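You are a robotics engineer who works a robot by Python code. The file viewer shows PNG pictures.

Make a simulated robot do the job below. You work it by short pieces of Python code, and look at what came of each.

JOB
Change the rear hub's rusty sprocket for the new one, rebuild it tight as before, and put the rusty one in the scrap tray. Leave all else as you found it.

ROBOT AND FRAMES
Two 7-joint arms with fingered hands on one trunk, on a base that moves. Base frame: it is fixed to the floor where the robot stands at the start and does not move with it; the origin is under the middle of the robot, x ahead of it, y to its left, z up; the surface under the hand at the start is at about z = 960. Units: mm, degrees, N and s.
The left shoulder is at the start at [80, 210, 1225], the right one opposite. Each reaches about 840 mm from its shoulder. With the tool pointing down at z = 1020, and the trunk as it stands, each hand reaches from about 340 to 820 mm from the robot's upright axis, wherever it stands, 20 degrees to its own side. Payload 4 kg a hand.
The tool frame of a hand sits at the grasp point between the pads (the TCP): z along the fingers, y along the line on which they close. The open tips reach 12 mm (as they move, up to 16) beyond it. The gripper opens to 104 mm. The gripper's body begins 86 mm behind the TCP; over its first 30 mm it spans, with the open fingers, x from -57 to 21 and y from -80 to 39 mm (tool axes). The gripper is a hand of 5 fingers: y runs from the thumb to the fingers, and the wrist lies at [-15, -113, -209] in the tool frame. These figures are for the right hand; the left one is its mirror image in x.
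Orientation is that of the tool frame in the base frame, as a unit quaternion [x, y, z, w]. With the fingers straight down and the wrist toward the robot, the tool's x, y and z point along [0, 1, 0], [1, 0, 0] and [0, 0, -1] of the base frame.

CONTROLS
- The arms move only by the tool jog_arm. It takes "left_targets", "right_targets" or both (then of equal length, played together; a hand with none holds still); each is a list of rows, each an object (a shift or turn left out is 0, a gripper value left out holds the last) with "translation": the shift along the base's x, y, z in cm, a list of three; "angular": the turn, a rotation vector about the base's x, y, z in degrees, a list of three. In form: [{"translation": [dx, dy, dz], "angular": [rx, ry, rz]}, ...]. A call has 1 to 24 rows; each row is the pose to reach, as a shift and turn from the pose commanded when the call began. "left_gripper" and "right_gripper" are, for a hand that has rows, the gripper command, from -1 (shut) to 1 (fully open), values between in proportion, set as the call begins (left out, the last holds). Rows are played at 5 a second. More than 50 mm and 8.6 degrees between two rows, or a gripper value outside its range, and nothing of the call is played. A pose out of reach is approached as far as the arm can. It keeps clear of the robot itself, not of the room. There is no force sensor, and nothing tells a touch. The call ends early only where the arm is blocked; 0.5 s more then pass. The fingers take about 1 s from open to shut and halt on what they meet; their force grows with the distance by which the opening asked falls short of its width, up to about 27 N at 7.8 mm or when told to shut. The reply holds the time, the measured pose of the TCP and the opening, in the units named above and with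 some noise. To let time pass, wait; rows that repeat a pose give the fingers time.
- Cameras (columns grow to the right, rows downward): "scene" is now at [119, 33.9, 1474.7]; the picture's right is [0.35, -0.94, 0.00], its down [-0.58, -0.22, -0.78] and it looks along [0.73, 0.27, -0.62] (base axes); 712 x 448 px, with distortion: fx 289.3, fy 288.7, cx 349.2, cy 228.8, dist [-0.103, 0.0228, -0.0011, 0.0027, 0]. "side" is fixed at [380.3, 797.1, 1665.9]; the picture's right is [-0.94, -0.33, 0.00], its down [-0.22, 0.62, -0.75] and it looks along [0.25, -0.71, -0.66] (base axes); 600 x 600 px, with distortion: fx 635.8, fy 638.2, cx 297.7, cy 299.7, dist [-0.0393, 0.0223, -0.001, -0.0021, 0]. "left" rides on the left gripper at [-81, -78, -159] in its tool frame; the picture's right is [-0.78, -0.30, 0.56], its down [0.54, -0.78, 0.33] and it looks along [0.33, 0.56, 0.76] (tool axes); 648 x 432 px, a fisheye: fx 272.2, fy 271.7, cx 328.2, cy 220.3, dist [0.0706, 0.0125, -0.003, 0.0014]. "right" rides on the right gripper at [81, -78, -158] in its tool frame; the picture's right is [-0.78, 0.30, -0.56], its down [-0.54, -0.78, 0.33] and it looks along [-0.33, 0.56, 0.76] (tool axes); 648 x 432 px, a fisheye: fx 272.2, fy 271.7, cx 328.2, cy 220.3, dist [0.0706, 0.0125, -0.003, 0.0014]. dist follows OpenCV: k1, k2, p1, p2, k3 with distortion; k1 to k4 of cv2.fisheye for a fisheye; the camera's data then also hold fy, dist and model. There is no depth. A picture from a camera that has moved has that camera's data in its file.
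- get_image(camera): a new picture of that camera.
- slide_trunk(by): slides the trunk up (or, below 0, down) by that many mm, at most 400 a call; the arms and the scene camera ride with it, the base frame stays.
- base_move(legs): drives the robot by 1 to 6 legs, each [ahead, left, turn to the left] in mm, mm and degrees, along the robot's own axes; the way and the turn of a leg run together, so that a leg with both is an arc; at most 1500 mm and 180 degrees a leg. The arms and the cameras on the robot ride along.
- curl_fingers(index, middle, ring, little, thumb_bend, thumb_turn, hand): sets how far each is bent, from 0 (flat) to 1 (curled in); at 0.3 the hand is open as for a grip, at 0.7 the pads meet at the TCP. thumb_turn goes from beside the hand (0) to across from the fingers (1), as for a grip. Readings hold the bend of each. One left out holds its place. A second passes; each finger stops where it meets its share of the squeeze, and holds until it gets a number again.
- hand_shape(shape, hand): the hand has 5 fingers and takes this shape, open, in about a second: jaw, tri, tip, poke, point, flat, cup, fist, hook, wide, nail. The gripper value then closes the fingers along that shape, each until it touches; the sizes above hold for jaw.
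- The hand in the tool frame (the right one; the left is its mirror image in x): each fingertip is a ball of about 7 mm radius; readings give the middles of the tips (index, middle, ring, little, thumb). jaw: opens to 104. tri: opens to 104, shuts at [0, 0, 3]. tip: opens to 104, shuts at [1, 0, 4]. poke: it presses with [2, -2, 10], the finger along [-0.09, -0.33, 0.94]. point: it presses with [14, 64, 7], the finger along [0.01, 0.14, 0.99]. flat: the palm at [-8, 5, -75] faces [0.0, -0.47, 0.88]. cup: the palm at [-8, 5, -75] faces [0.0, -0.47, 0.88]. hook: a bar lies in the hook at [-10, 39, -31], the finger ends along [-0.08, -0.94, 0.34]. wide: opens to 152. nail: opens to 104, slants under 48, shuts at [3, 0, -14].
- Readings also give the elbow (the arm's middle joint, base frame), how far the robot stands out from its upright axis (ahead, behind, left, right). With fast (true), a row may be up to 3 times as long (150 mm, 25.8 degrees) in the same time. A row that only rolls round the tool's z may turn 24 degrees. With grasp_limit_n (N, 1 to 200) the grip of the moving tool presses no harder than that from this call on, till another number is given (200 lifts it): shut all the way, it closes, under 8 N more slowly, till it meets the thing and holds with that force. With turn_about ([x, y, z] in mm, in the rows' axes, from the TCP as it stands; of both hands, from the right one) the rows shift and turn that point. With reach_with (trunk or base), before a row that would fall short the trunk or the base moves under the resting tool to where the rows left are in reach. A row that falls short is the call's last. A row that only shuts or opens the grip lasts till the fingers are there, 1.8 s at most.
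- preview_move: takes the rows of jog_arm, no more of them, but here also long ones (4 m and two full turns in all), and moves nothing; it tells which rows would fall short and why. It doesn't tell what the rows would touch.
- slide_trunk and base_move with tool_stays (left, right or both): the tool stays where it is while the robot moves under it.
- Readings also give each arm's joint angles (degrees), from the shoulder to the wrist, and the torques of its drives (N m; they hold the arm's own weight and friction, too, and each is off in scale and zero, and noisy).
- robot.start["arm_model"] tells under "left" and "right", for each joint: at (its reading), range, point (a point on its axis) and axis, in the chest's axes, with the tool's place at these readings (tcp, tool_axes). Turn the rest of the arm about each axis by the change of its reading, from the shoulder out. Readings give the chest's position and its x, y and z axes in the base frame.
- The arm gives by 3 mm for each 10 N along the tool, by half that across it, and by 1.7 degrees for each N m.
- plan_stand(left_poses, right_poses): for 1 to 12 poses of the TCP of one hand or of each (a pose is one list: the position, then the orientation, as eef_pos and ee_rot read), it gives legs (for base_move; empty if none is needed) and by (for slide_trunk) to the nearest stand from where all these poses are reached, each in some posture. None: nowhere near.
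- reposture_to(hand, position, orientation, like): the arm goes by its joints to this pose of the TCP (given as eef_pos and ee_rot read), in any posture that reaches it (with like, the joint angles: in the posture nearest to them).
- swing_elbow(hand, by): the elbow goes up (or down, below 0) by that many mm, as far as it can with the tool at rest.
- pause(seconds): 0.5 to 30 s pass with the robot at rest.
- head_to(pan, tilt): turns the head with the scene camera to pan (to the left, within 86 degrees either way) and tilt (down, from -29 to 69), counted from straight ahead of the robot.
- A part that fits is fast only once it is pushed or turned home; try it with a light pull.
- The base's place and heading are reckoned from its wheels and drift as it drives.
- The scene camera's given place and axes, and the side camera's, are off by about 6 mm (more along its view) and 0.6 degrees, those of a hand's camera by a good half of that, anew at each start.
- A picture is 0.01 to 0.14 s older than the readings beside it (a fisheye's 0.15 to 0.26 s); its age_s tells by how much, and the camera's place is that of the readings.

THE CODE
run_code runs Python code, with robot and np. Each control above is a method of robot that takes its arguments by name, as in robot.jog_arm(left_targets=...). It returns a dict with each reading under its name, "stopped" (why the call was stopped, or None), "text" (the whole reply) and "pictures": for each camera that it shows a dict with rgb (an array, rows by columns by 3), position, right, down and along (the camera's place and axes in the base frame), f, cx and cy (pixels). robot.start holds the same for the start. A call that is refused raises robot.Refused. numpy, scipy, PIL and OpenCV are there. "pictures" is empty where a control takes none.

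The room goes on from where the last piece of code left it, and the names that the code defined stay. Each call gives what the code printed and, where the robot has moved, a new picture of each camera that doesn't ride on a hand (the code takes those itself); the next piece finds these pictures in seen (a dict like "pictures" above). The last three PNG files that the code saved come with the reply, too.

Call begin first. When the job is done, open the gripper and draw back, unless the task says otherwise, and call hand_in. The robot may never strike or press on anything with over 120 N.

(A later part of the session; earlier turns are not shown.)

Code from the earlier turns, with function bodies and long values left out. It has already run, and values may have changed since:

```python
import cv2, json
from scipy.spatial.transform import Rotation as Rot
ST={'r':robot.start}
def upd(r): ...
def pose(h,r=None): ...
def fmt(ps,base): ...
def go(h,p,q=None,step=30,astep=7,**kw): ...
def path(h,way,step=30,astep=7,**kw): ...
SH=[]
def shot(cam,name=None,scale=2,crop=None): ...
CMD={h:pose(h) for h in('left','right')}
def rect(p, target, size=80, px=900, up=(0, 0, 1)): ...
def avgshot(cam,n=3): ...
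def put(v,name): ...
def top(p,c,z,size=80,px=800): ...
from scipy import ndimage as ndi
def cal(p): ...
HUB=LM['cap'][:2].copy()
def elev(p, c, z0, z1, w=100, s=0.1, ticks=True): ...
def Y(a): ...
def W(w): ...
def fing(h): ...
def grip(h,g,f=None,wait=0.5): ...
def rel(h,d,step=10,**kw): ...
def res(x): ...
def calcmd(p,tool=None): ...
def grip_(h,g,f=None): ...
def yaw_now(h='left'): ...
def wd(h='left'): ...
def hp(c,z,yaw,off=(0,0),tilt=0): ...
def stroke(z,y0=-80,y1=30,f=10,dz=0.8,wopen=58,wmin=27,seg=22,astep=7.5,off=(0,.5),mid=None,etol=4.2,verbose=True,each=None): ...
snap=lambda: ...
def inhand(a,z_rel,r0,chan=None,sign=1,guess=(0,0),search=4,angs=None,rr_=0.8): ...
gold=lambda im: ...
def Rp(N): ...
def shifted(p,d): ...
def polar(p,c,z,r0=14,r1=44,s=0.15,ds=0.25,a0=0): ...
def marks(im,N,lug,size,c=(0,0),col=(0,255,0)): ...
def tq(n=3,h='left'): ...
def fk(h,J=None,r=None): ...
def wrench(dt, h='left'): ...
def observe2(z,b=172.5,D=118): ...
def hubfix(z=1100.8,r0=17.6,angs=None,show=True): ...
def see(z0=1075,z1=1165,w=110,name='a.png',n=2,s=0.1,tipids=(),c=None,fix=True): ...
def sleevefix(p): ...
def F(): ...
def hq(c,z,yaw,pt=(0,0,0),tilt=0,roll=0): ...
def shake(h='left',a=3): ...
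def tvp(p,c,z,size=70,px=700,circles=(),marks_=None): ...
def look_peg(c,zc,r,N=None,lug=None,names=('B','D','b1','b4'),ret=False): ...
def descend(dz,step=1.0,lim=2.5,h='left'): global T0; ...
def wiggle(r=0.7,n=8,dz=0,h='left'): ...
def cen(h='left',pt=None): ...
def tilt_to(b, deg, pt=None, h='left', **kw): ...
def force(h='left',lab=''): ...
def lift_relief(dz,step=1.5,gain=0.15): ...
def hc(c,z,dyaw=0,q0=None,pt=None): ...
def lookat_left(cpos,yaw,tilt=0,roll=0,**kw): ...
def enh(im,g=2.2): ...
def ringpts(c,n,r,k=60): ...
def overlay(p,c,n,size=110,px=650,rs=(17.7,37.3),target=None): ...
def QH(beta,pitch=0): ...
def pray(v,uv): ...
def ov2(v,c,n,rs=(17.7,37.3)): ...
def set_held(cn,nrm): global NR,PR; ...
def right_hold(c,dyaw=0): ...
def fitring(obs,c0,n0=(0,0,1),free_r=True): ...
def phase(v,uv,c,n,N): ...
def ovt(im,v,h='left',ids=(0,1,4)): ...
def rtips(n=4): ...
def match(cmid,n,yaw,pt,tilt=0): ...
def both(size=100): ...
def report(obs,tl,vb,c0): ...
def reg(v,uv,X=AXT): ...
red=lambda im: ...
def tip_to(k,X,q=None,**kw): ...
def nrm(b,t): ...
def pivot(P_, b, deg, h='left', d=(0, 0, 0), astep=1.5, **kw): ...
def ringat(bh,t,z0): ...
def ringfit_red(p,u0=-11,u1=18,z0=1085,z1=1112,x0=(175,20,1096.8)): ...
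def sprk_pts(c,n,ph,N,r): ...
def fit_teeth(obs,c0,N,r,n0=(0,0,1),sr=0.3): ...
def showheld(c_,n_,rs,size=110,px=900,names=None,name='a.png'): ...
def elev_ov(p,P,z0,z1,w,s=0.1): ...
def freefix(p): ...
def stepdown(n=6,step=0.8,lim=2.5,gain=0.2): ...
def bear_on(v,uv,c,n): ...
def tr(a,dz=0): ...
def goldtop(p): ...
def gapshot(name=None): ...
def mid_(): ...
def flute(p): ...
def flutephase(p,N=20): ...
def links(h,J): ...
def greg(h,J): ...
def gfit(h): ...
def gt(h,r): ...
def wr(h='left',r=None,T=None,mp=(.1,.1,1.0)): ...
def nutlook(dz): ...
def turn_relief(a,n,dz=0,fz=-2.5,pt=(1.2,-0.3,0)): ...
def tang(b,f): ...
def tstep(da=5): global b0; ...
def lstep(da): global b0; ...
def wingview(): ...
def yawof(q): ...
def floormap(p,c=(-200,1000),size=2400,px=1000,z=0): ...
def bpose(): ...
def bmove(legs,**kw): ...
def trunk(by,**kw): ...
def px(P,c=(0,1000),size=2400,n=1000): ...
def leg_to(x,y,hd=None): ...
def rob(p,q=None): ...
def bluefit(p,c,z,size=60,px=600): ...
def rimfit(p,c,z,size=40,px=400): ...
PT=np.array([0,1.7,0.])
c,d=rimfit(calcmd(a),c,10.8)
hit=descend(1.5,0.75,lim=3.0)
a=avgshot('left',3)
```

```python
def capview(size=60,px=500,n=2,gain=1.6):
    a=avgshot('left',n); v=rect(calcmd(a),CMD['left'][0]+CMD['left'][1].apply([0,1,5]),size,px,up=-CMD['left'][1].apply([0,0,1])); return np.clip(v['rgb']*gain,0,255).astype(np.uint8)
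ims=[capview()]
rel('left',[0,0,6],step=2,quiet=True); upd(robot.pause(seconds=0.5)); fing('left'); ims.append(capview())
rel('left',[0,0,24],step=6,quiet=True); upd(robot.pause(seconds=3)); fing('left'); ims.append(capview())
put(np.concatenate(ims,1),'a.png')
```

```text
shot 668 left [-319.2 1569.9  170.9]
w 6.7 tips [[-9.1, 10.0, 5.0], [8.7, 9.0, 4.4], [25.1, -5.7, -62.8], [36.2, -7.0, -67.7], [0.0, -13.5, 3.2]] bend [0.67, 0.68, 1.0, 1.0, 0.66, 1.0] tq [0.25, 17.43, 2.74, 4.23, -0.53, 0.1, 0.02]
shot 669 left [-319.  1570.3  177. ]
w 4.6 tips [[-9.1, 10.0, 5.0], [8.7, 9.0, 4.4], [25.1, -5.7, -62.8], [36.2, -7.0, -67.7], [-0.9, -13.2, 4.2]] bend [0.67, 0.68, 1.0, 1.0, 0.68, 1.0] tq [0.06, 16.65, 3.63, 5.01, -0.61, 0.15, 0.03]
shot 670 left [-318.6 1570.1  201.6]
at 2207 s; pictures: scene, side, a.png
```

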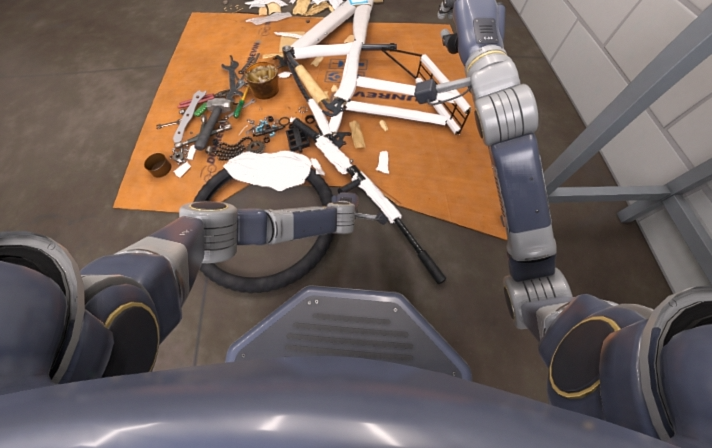

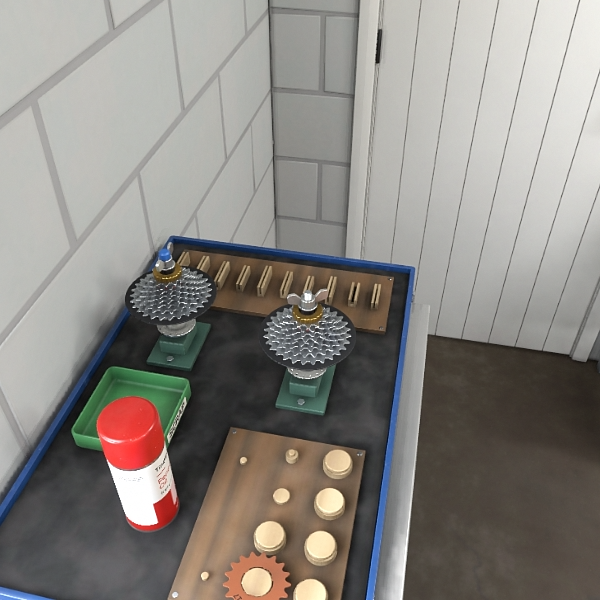

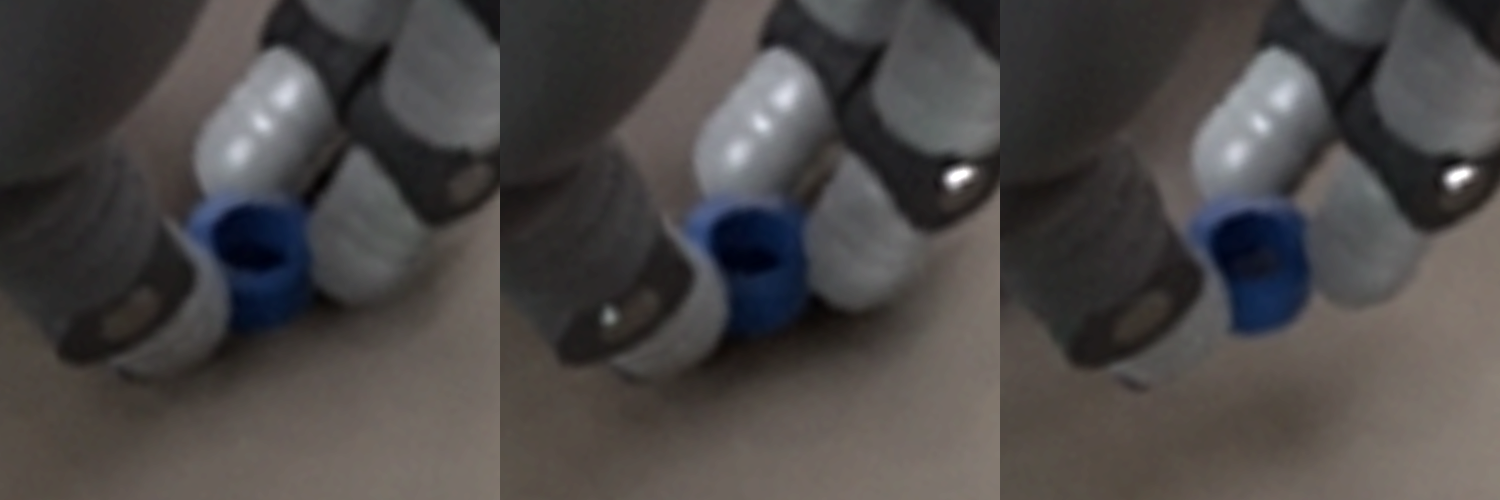

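```python
rel('left',[10,10,-18],step=8,quiet=True); grip('left',-1,2.5)
ims=[capview(45,500,2,1.8)]
upd(robot.pause(seconds=4)); fing('left'); ims.append(capview(45,500,2,1.8))
upd(robot.pause(seconds=4)); fing('left'); ims.append(capview(45,500,2,1.8))
put(np.concatenate(ims,1),'a.png')
```

```text
w 5.5 tips [[-9.1, 10.0, 5.0], [9.3, 9.7, 4.0], [24.7, -6.5, -60.7], [37.2, -7.6, -67.5], [0.8, -14.1, 2.8]] bend [0.66, 0.68, 0.99, 1.0, 0.67, 1.0] tq [-0.2, 16.68, 3.06, 4.82, -0.58, 0.11, -0.02]
shot 671 left [-307.9 1579.5  183.8]
w 5.5 tips [[-9.1, 10.0, 5.0], [9.3, 9.7, 4.0], [24.7, -6.0, -60.0], [35.6, -7.4, -66.7], [0.8, -14.1, 2.8]] bend [0.66, 0.68, 0.98, 0.99, 0.67, 1.0] tq [0.13, 16.47, 3.05, 4.92, -0.58, 0.11, -0.02]
shot 672 left [-307.9 1579.5  183.8]
w 5.5 tips [[-9.1, 10.0, 5.0], [9.3, 9.7, 4.0], [24.7, -6.0, -60.0], [35.6, -7.4, -66.7], [0.8, -14.1, 2.8]] bend [0.66, 0.68, 0.98, 0.99, 0.67, 1.0] tq [0.17, 16.48, 2.99, 4.88, -0.59, 0.11, 0.01]
shot 673 left [-307.9 1579.5  183.8]
at 2217 s; pictures: scene, side, a.png
```

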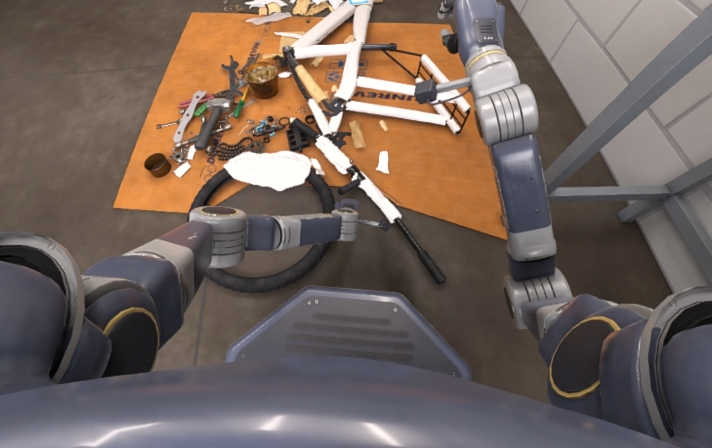

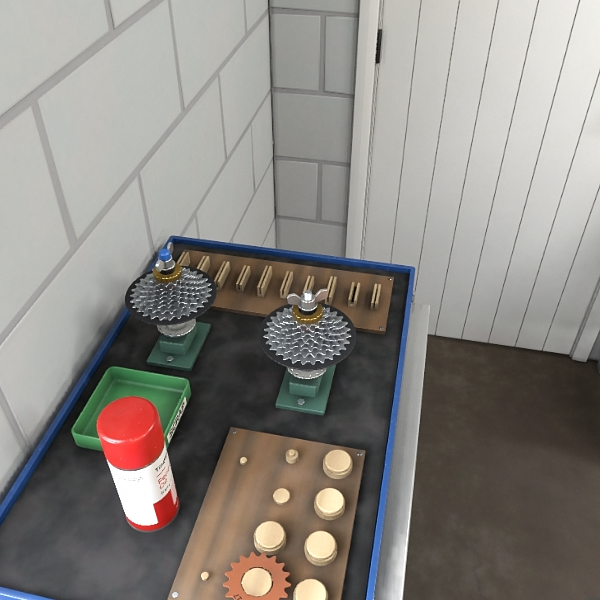

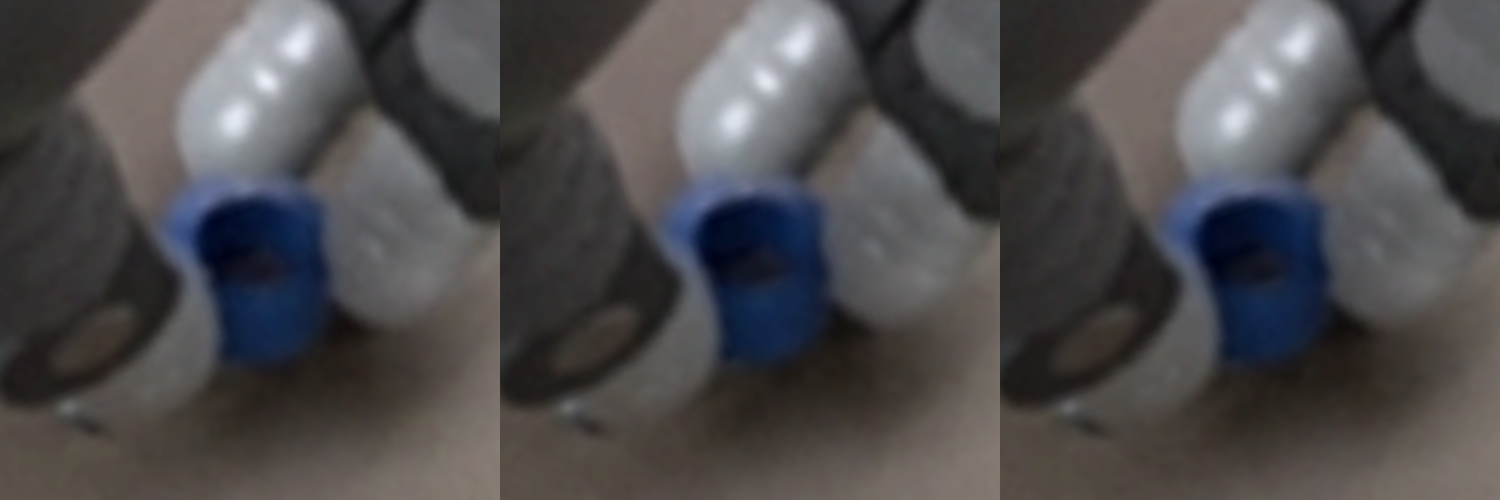

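```python
ims=[]
for i in (36,38,41,31,32,33):
    s=SH[i]; ims.append(rect(cal(s),np.r_[HUB,1140],45,450)['rgb'])
for i in (663,664,666):
    s=SH[i]; ims.append(np.clip(rect(calcmd(s),np.r_[-393.5,1485,8],30,450)['rgb']*2.2,0,255).astype(np.uint8))
put(np.concatenate([np.concatenate(ims[k*3:k*3+3],1) for k in range(3)],0),'a.png')
put(elev(cal(SH[35]),HUB,1120,1155,50,0.06),'b.png')
```

```text
at 2217 s; pictures: a.png, b.png
```

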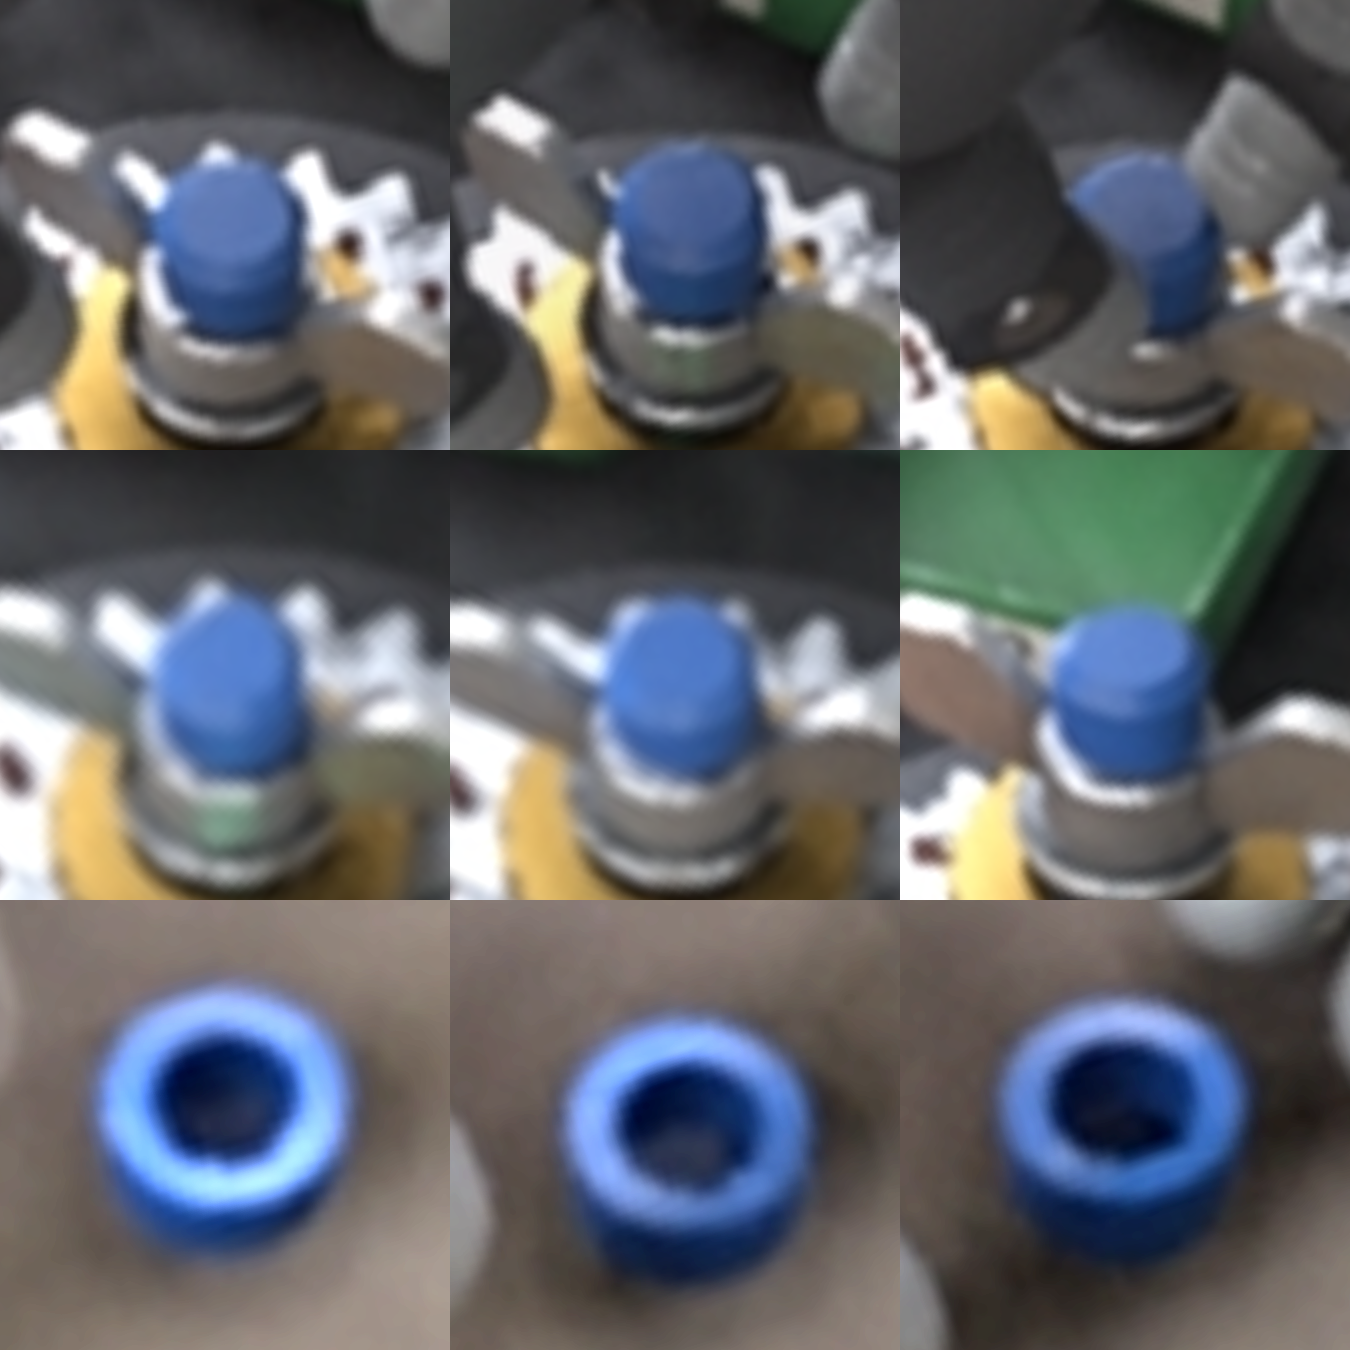

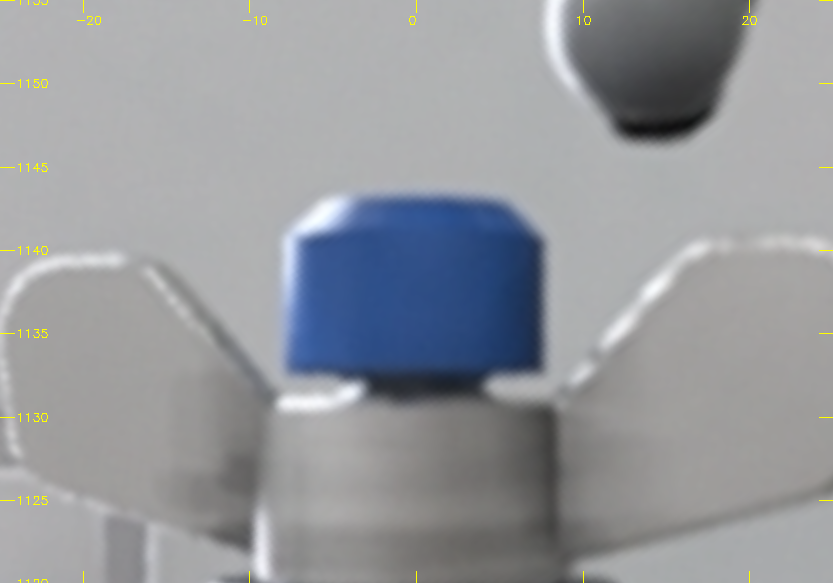

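```python
go('left',np.array([-350,1470,110.]),Y(183),step=15,quiet=True); go('left',np.array([-350,1380,230.]),Y(183),step=20)
ims=[capview(45,500,2,1.6)]
trunk(200); print(ST['r']['stands out'],ST['r']['left_elbow'],ST['r']['right_elbow']); fing('left')
ims.append(capview(45,500,2,1.6))
bmove([leg_to(250,1300)]); fing('left'); ims.append(capview(45,500,2,1.6))
put(np.concatenate(ims,1),'a.png')
```

```text
left t 2220.6 pos [-348.2 1379.3  230.9] err [ 1.8 -0.7  0.9] aerr [ 0.09 -0.24 -0.  ] w 5.6 J [48.0, 57.5, -109.2, 97.8, 19.0, -61.9, 70.9] stopped None
shot 674 left [-275.5 1464.2  388.9]
trunk [-220.0, 620.0] None  err [-0.4 -0.3 -0.3] [0.1 0.7 0.4]
[663.0, 270.0, 482.0, 370.0] [-81.8, 1115.6, 691.2] [-103.5, 1836.7, 590.0]
w 5.6 tips [[-9.1, 10.0, 5.0], [9.9, 9.1, 3.8], [24.7, -6.0, -60.0], [35.6, -7.4, -66.7], [0.8, -14.1, 2.8]] bend [0.66, 0.68, 0.98, 0.99, 0.67, 1.0] tq [0.22, 14.44, 6.62, 6.21, -0.77, 0.31, -0.02]
shot 675 left [-275.9 1463.9  589. ]
base [ 253.6 1296.6 -176.1] stopped None  out [663.0, 270.0, 482.0, 370.0] err [ 2.61 -3.66  0.3 ] [ 1.54 -2.77 -0.9 ]
w 5.6 tips [[-9.1, 10.0, 5.0], [9.9, 9.1, 3.8], [24.7, -6.0, -60.0], [35.6, -7.4, -66.7], [0.8, -14.1, 2.8]] bend [0.66, 0.68, 0.98, 0.99, 0.67, 1.0] tq [0.21, 14.38, 6.4, 5.96, -0.84, 0.37, 0.04]
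shot 676 left [-150.8 1211.6  589.3]
at 2226 s; pictures: scene, side, a.png
```

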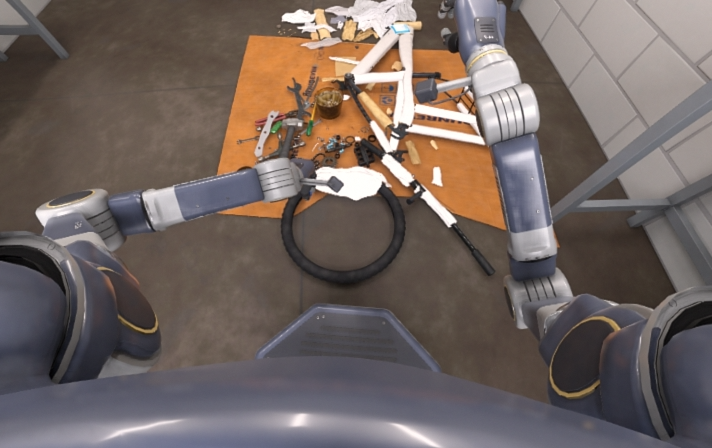

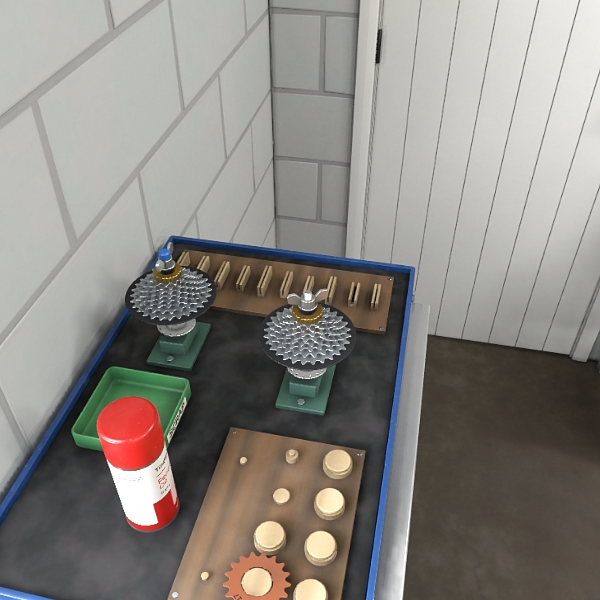

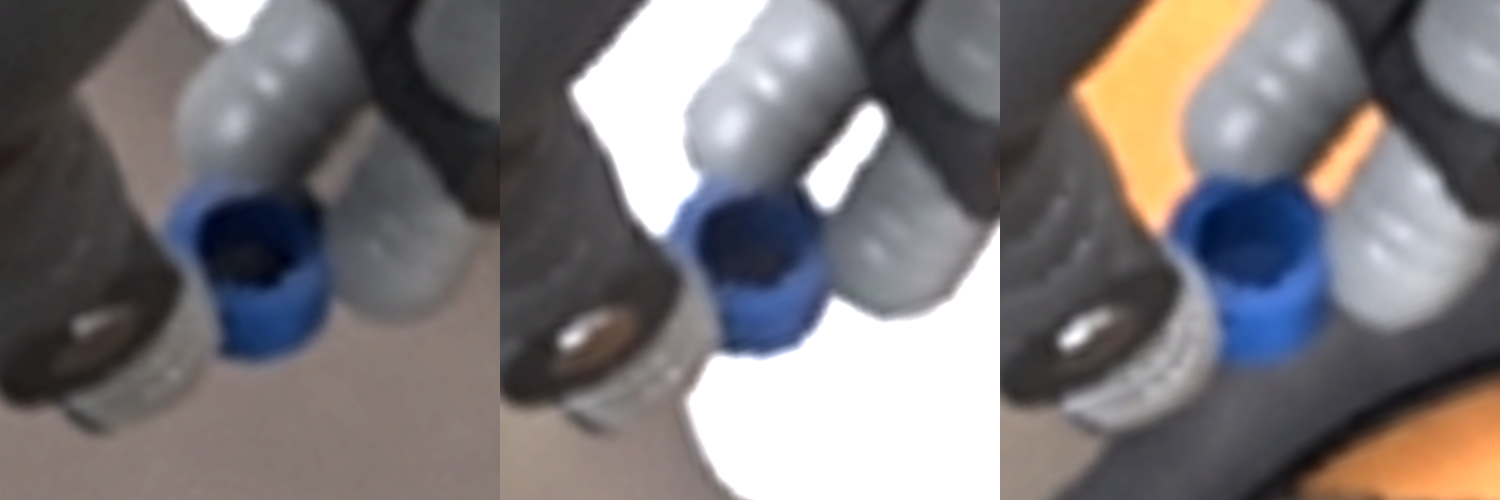

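```python
bmove([leg_to(250,1010)]); upd(robot.head_to(pan=45,tilt=60))
a=shot('scene'); im=floormap(a,c=(0,600),size=2400)
for P in [bpose()[:2],(50,745),(-10,600),(-30,100)]: cv2.circle(im,px(P,c=(0,600)),int(290/2.4),(0,255,0),1)
put(im,'a.png')
```

```text
base [ 257.  1012.1 -176.3] stopped None  out [663.0, 270.0, 483.0, 370.0] err [-3.81 -1.94 -1.2 ] [-4.85 -1.33  0.2 ]
shot 677 scene [ 173.8  954.9 1062.8]
at 2230 s; pictures: scene, side, a.png
```

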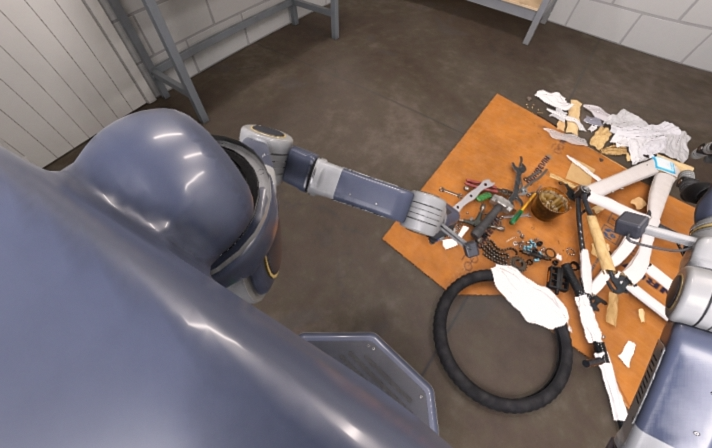

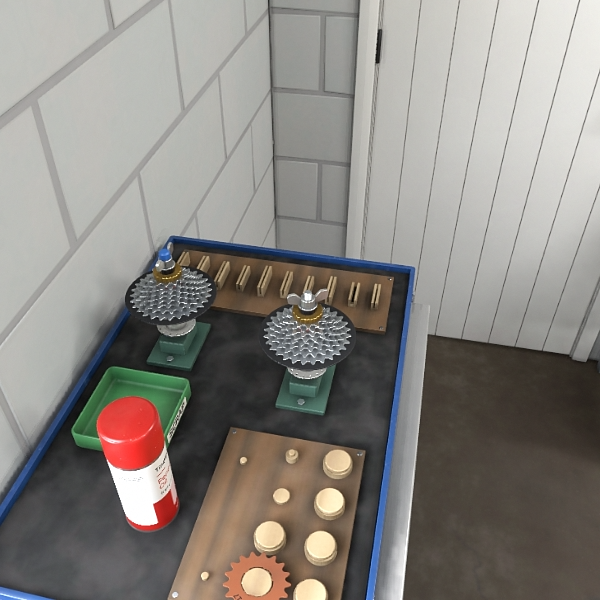

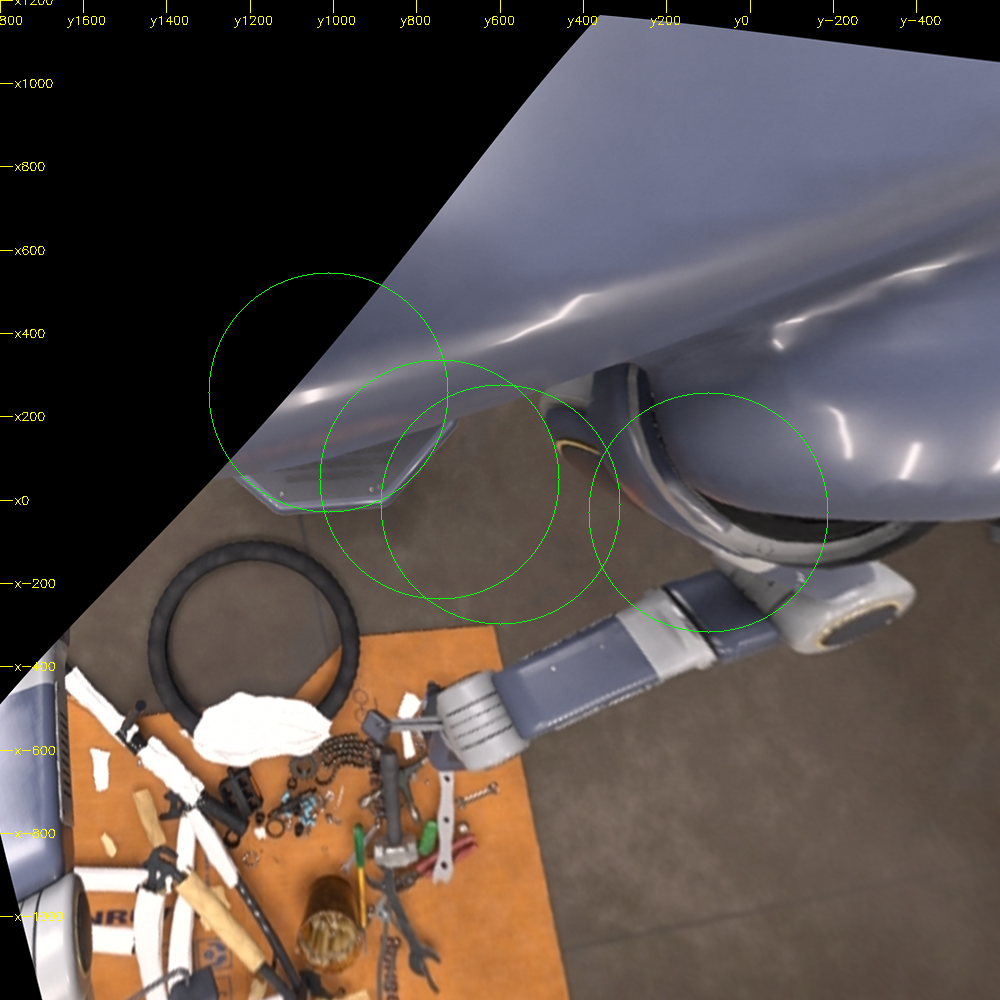

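```python
bmove([leg_to(60,765)]); bmove([leg_to(15,600)]); bmove([leg_to(-30,120)])
upd(robot.head_to(pan=10,tilt=55)); fing('left')
a=shot('scene'); im=floormap(a,c=(-600,0),size=2400)
cv2.circle(im,px(bpose(),c=(-600,0)),int(290/2.4),(0,255,0),1)
put(im,'a.png'); put(capview(45,500,2,1.3),'b.png')
```

```text
base [  55.3  769.4 -175.8] stopped None  out [663.0, 270.0, 482.0, 370.0] err [ 3.03 -2.85 -1.2 ] [ 0.76 -4.18 -1.4 ]
base [  19.2  593.4 -175.2] stopped None  out [663.0, 270.0, 483.0, 370.0] err [-1.38  0.46 -0.8 ] [-1.25  2.2  -1.1 ]
base [ -26.6  124.2 -174.9] stopped None  out [663.0, 270.0, 482.0, 370.0] err [-0.6   2.46 -1.2 ] [-0.49  2.7   0.  ]
w 5.6 tips [[-9.1, 10.0, 5.0], [9.9, 9.1, 3.8], [24.7, -6.0, -60.0], [35.6, -7.4, -66.7], [0.8, -14.1, 2.8]] bend [0.66, 0.68, 0.98, 0.99, 0.67, 1.0] tq [0.0, 13.82, 6.23, 5.67, -0.79, 0.4, 0.02]
shot 678 scene [-132.7  101.7 1068.9]
shot 679 left [-432.1   35.8  588.9]
at 2238 s; pictures: scene, side, a.png, b.png
```

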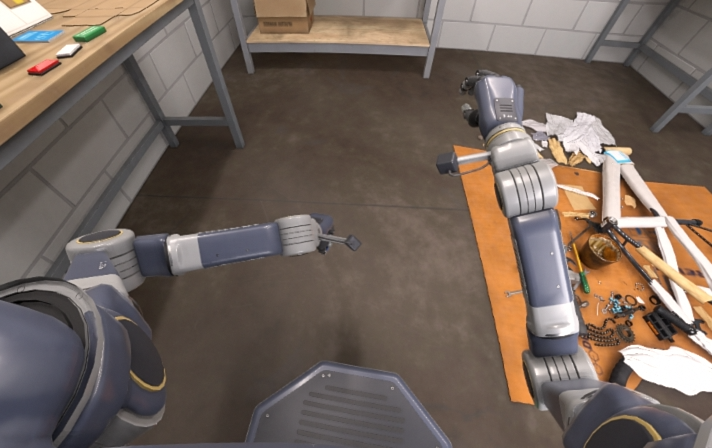

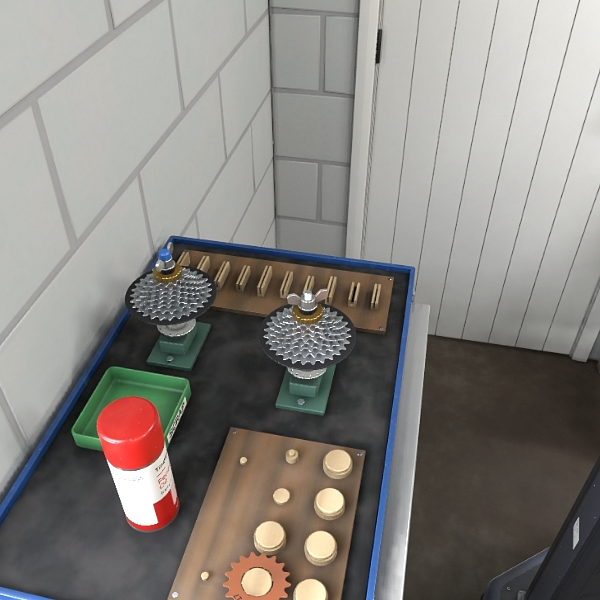

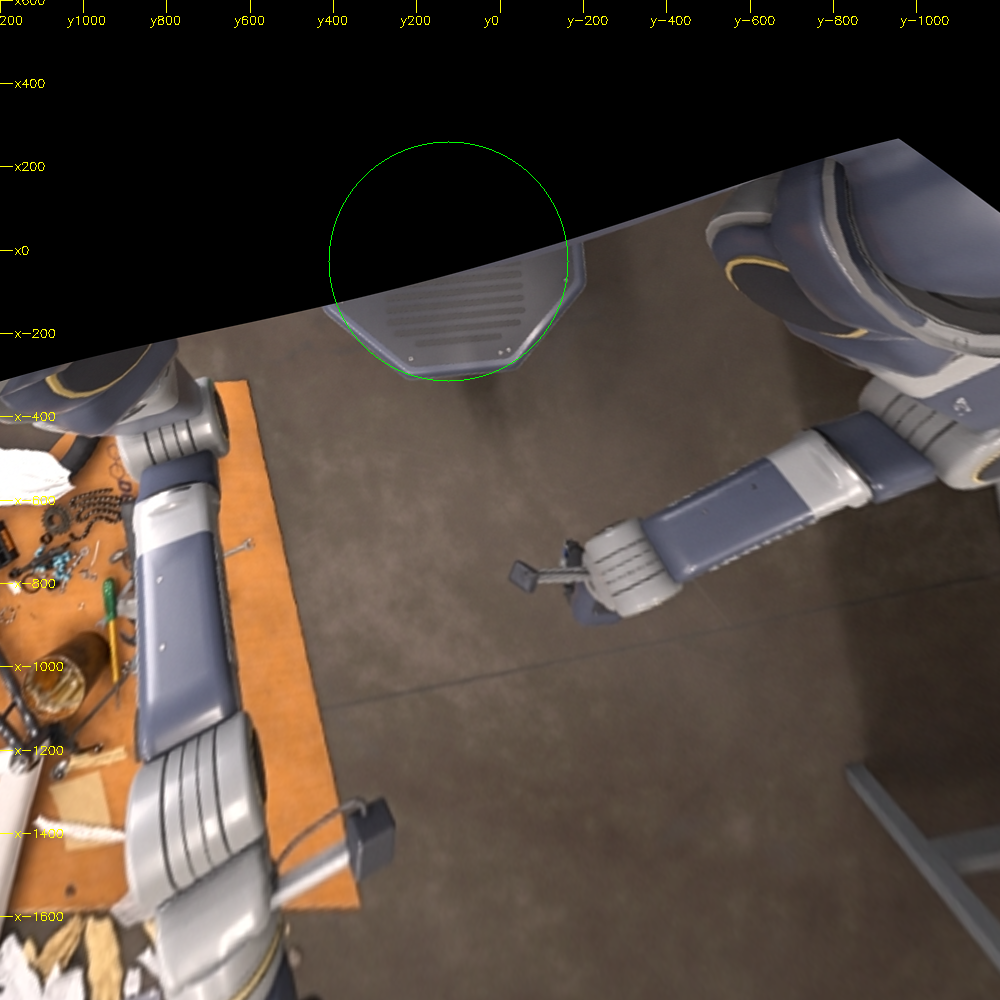

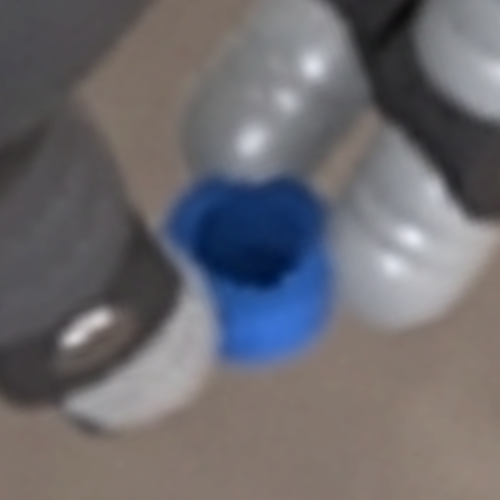

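```python
trunk(-205)
for h in ('left','right'):
    ps=[pose(h,upd(robot.pause(seconds=0.5))) for i in range(3)]
    CMD[h]=(np.mean([p[0] for p in ps],0),Rot.concatenate([p[1] for p in ps]).mean())
PP=np.array([0,0,3.5])
for c in [(-480,-80),(-440,-140),(-520,-20),(-430,-220),(-470,-160)]:
    for yw in (185,160,210):
        way=[hq(c,100,yw,PP),hq(c,9,yw,PP),hq(c,9,yw,PP,roll=-50),hq(c,9,yw,PP),hq(c,9,yw,PP,roll=25),hq(c,9,yw,PP,roll=50)]
        t=robot.preview_move(left_targets=fmt(way,CMD['left']))['text'].split('\n')[0]; print(c,yw,t[:170])
```

```text
trunk [-14.0, 826.0] None  err [0.3  2.56 0.1 ] [-1.39  4.4  -0.7 ]
(-480, -80) 185 every row is in reach
(-480, -80) 160 left hand would fall short: row 3, 4 (row 3: joint 4 at its end (1 is at the shoulder); short by 3.0 mm and 11.0 degrees; no clear posture reaches the last pose from here
(-480, -80) 210 left hand would fall short: row 6 (row 6: joint 4 at its end (1 is at the shoulder); short by 2.0 mm and 11.0 degrees; no clear posture reaches the last pose from here; i
(-440, -140) 185 every row is in reach
(-440, -140) 160 left hand would fall short: row 3, 6 (row 3: joint 4 at its end (1 is at the shoulder); short by 2.0 mm and 11.0 degrees; no clear posture reaches the last pose from here
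(-440, -140) 210 every row is in reach
(-520, -20) 185 left hand would fall short: row 6 (row 6: joint 4 at its end (1 is at the shoulder); short by 3.0 mm and 9.0 degrees; no clear posture reaches the last pose from here; it
(-520, -20) 160 left hand would fall short: row 3, 4 (row 3: joint 4 at its end (1 is at the shoulder); short by 2.0 mm and 15.0 degrees; no clear posture reaches the last pose from here
(-520, -20) 210 left hand would fall short: row 6 (row 6: joint 4 at its end (1 is at the shoulder); short by 3.0 mm and 25.0 degrees; no clear posture reaches the last pose from here; i
(-430, -220) 185 left hand would fall short: row 3 (row 3: joint 4 at its end (1 is at the shoulder); short by 2.0 mm and 6.0 degrees; another posture of the arm reaches the last pose; wi
(-430, -220) 160 left hand would fall short: row 3, 4 (row 3: joint 4 at its end (1 is at the shoulder); short by 2.0 mm and 20.0 degrees; another posture of the arm reaches the last pose
(-430, -220) 210 every row is in reach
(-470, -160) 185 left hand would fall short: row 3 (row 3: joint 4 at its end (1 is at the shoulder); short by 1.0 mm and 3.0 degrees; another posture of the arm reaches the last pose; wi
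(-470, -160) 160 left hand would fall short: row 3, 4 (row 3: joint 4 at its end (1 is at the shoulder); short by 3.0 mm and 18.0 degrees; another posture of the arm reaches the last pose
(-470, -160) 210 left hand would fall short: row 6 (row 6: joint 4 at its end (1 is at the shoulder); short by 1.0 mm and 4.0 degrees; no clear posture reaches the last pose from here; it
at 2244 s; pictures: scene, side
```

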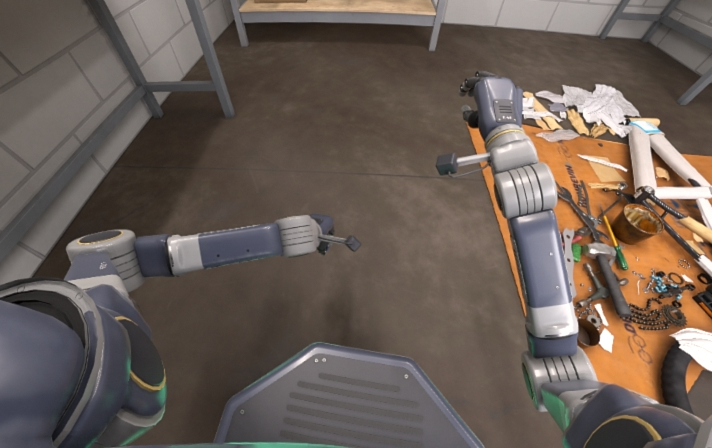

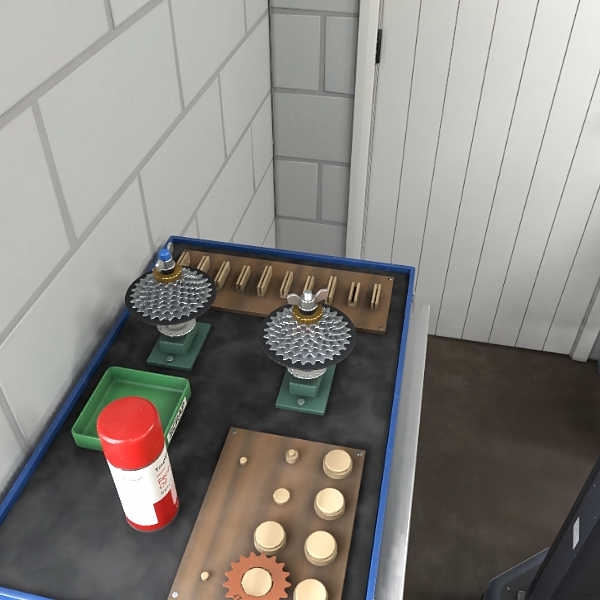

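```python
for c in [(-420,-100),(-400,-140),(-440,-90),(-420,-170)]:
    for yw in (185,195,205):
        way=[hq(c,100,yw,PP),hq(c,0,yw,PP),hq(c,0,yw,PP,roll=-45),hq(c,0,yw,PP),hq(c,0,yw,PP,roll=25),hq(c,0,yw,PP,roll=45),hq(c,0,yw,PP,roll=56)]
        t=robot.preview_move(left_targets=fmt(way,CMD['left']))['text'].split('\n')[0]; print(c,yw,t[:150])
```

```text
(-420, -100) 185 left hand would fall short: row 6, 7 (row 6: the arm would meet the robot's body; short by 1.0 mm and 14.0 degrees; no clear posture reaches the last 
(-420, -100) 195 left hand would fall short: row 7 (row 7: the arm would meet the robot's body; short by 0.0 mm and 12.0 degrees; no clear posture reaches the last pos
(-420, -100) 205 left hand would fall short: row 7 (row 7: the arm would meet the robot's body; short by 0.0 mm and 11.0 degrees; no clear posture reaches the last pos
(-400, -140) 185 left hand would fall short: row 6, 7 (row 6: the arm would meet the robot's body; short by 1.0 mm and 16.0 degrees; no clear posture reaches the last 
(-400, -140) 195 left hand would fall short: row 7 (row 7: the arm would meet the robot's body; short by 0.0 mm and 8.0 degrees; no clear posture reaches the last pose
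(-400, -140) 205 every row is in reach
(-440, -90) 185 left hand would fall short: row 7 (row 7: the arm would meet the robot's body; short by 1.0 mm and 12.0 degrees; no clear posture reaches the last pos
(-440, -90) 195 left hand would fall short: row 7 (row 7: the arm would meet the robot's body; short by 1.0 mm and 10.0 degrees; no clear posture reaches the last pos
(-440, -90) 205 left hand would fall short: row 7 (row 7: joint 4 at its end (1 is at the shoulder); short by 2.0 mm and 10.0 degrees; no clear posture reaches the la
(-420, -170) 185 every row is in reach
(-420, -170) 195 every row is in reach
(-420, -170) 205 every row is in reach
at 2244 s; pictures: scene, side
```

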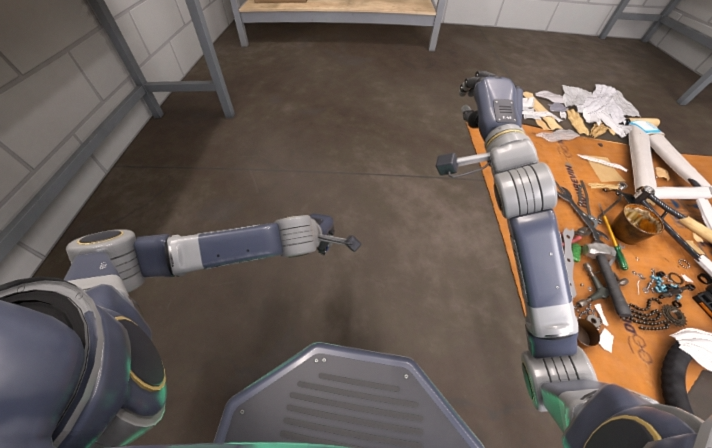

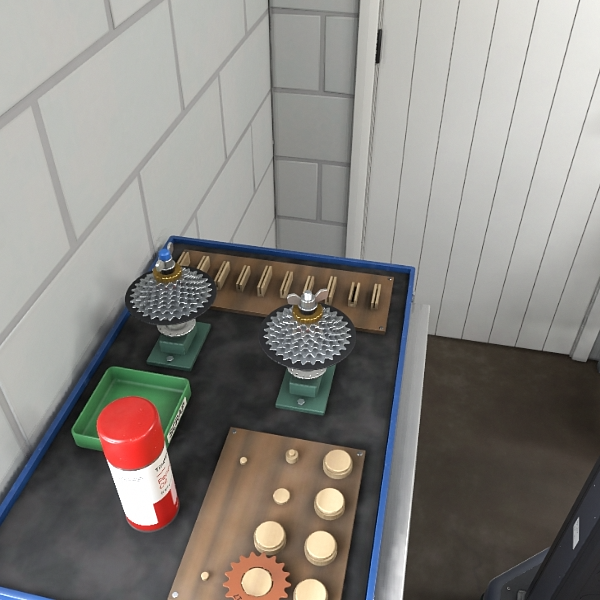

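```python
WP=np.array([-420,-170.]); YW=198; PT=PP.copy()
path('left',[hq(WP,120,YW,PP),hq(WP,40,YW,PP)],step=20); go('left',*hq(WP,17,YW,PP),step=5,quiet=True)
T0=tq(3); hit=descend(12,1.0,lim=3.0); print(hit)
put(capview(60,600,2,1.6),'a.png')
```

```text
left t 2247.6 pos [-417.8 -169.    42.3] err [ 2.2  1.  -1.2] aerr [-0.16 -0.03 -0.18] w 5.6 J [75.8, 41.2, -132.5, 76.4, -11.6, -38.9, 88.3] stopped None
z 19.5 F [-0.86 -0.04  0.81] w 5.6
z 18.5 F [ 0.39  0.02 -0.75] w 5.6
z 17.5 F [-0.61  0.27  0.75] w 5.6
z 16.5 F [-0.6  -0.01  0.83] w 5.6
z 15.5 F [-0.92  0.22  0.81] w 5.6
z 14.5 F [-0.51 -0.04  0.32] w 5.6
z 13.5 F [ 0.33  0.02 -1.19] w 5.6
z 12.5 F [ 0.2   0.1  -0.75] w 5.6
z 11.5 F [-1.17 -0.13 -0.47] w 5.7
z 10.5 F [ 1.01 -0.18 -8.97] w 5.7
True
shot 680 left [-371.9  -69.4  170.9]
at 2260 s; pictures: scene, side, a.png
```

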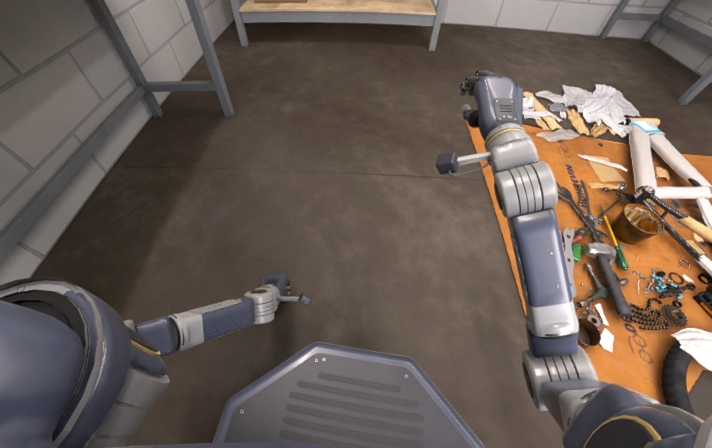

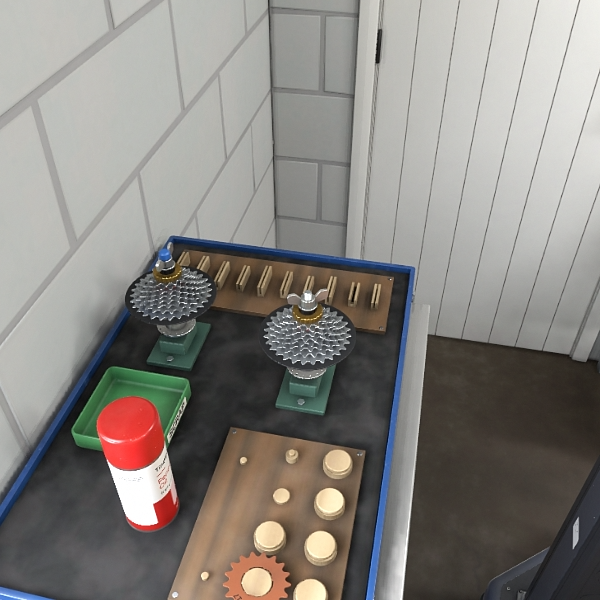

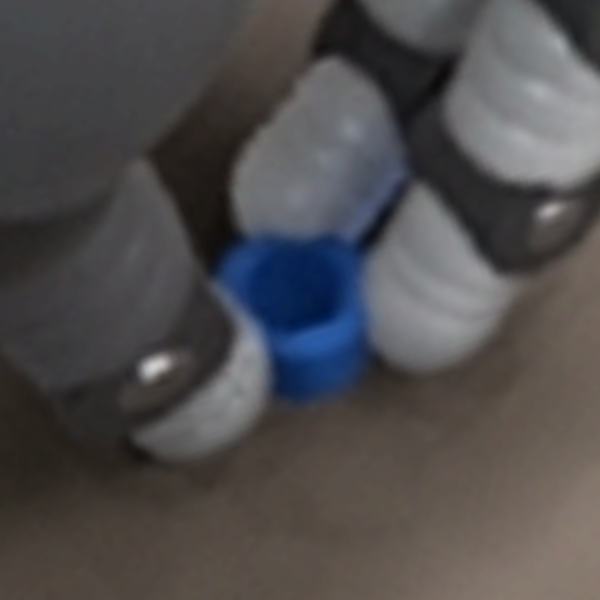

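```python
rel('left',[0,0,1.6],quiet=True); force()
grip('left',W(16)); grip('left',W(28)); rel('left',[0,0,40],step=8,quiet=True)
upd(robot.pause(seconds=0.5)); a=avgshot('left',3); c,d=rimfit(calcmd(a),WP,10.8); print(c,d); CAPP=c.copy()
put(np.concatenate([tvp(calcmd(a),c,10.8,60,600,circles=(7.75,)),rect(calcmd(a),np.r_[c,6],100,600)['rgb']],1),'a.png')
rel('left',[0,0,20],quiet=True); upd(robot.hand_shape(shape='tip',hand='left')); grip('left',W(16))
```

```text
c [-420.  -170.     8.6] F [ 0.16 -0.11 -3.04] w 5.7
w 16.8 tips [[-8.2, 15.0, 4.6], [8.5, 14.1, 4.1], [25.2, -6.1, -57.5], [37.4, -8.1, -62.6], [0.4, -15.0, 2.5]] bend [0.64, 0.65, 0.96, 0.97, 0.63, 1.0] tq [0.19, 9.68, 3.78, 6.53, -0.43, 0.06, -0.02]
w 29.4 tips [[-8.9, 20.9, 3.7], [9.1, 20.2, 4.2], [24.4, -7.3, -54.5], [36.6, -7.7, -62.3], [0.0, -22.3, 2.9]] bend [0.59, 0.59, 0.95, 0.96, 0.58, 1.0] tq [0.17, 10.0, 3.49, 6.35, -0.43, 0.13, 0.0]
shot 681 left [-371.5  -68.   210.6]
[-421.65 -171.09] 15.669445229705127
w 13.7 tips [[-0.3, 15.4, 3.8], [9.1, -2.5, -46.8], [24.4, -7.3, -54.5], [36.5, -8.4, -62.4], [0.6, -16.0, 3.5]] bend [0.63, 0.93, 0.95, 0.96, 0.65, 1.0] tq [0.16, 10.5, 4.43, 6.35, -0.64, 0.16, -0.01]
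at 2271 s; pictures: scene, side, a.png
```

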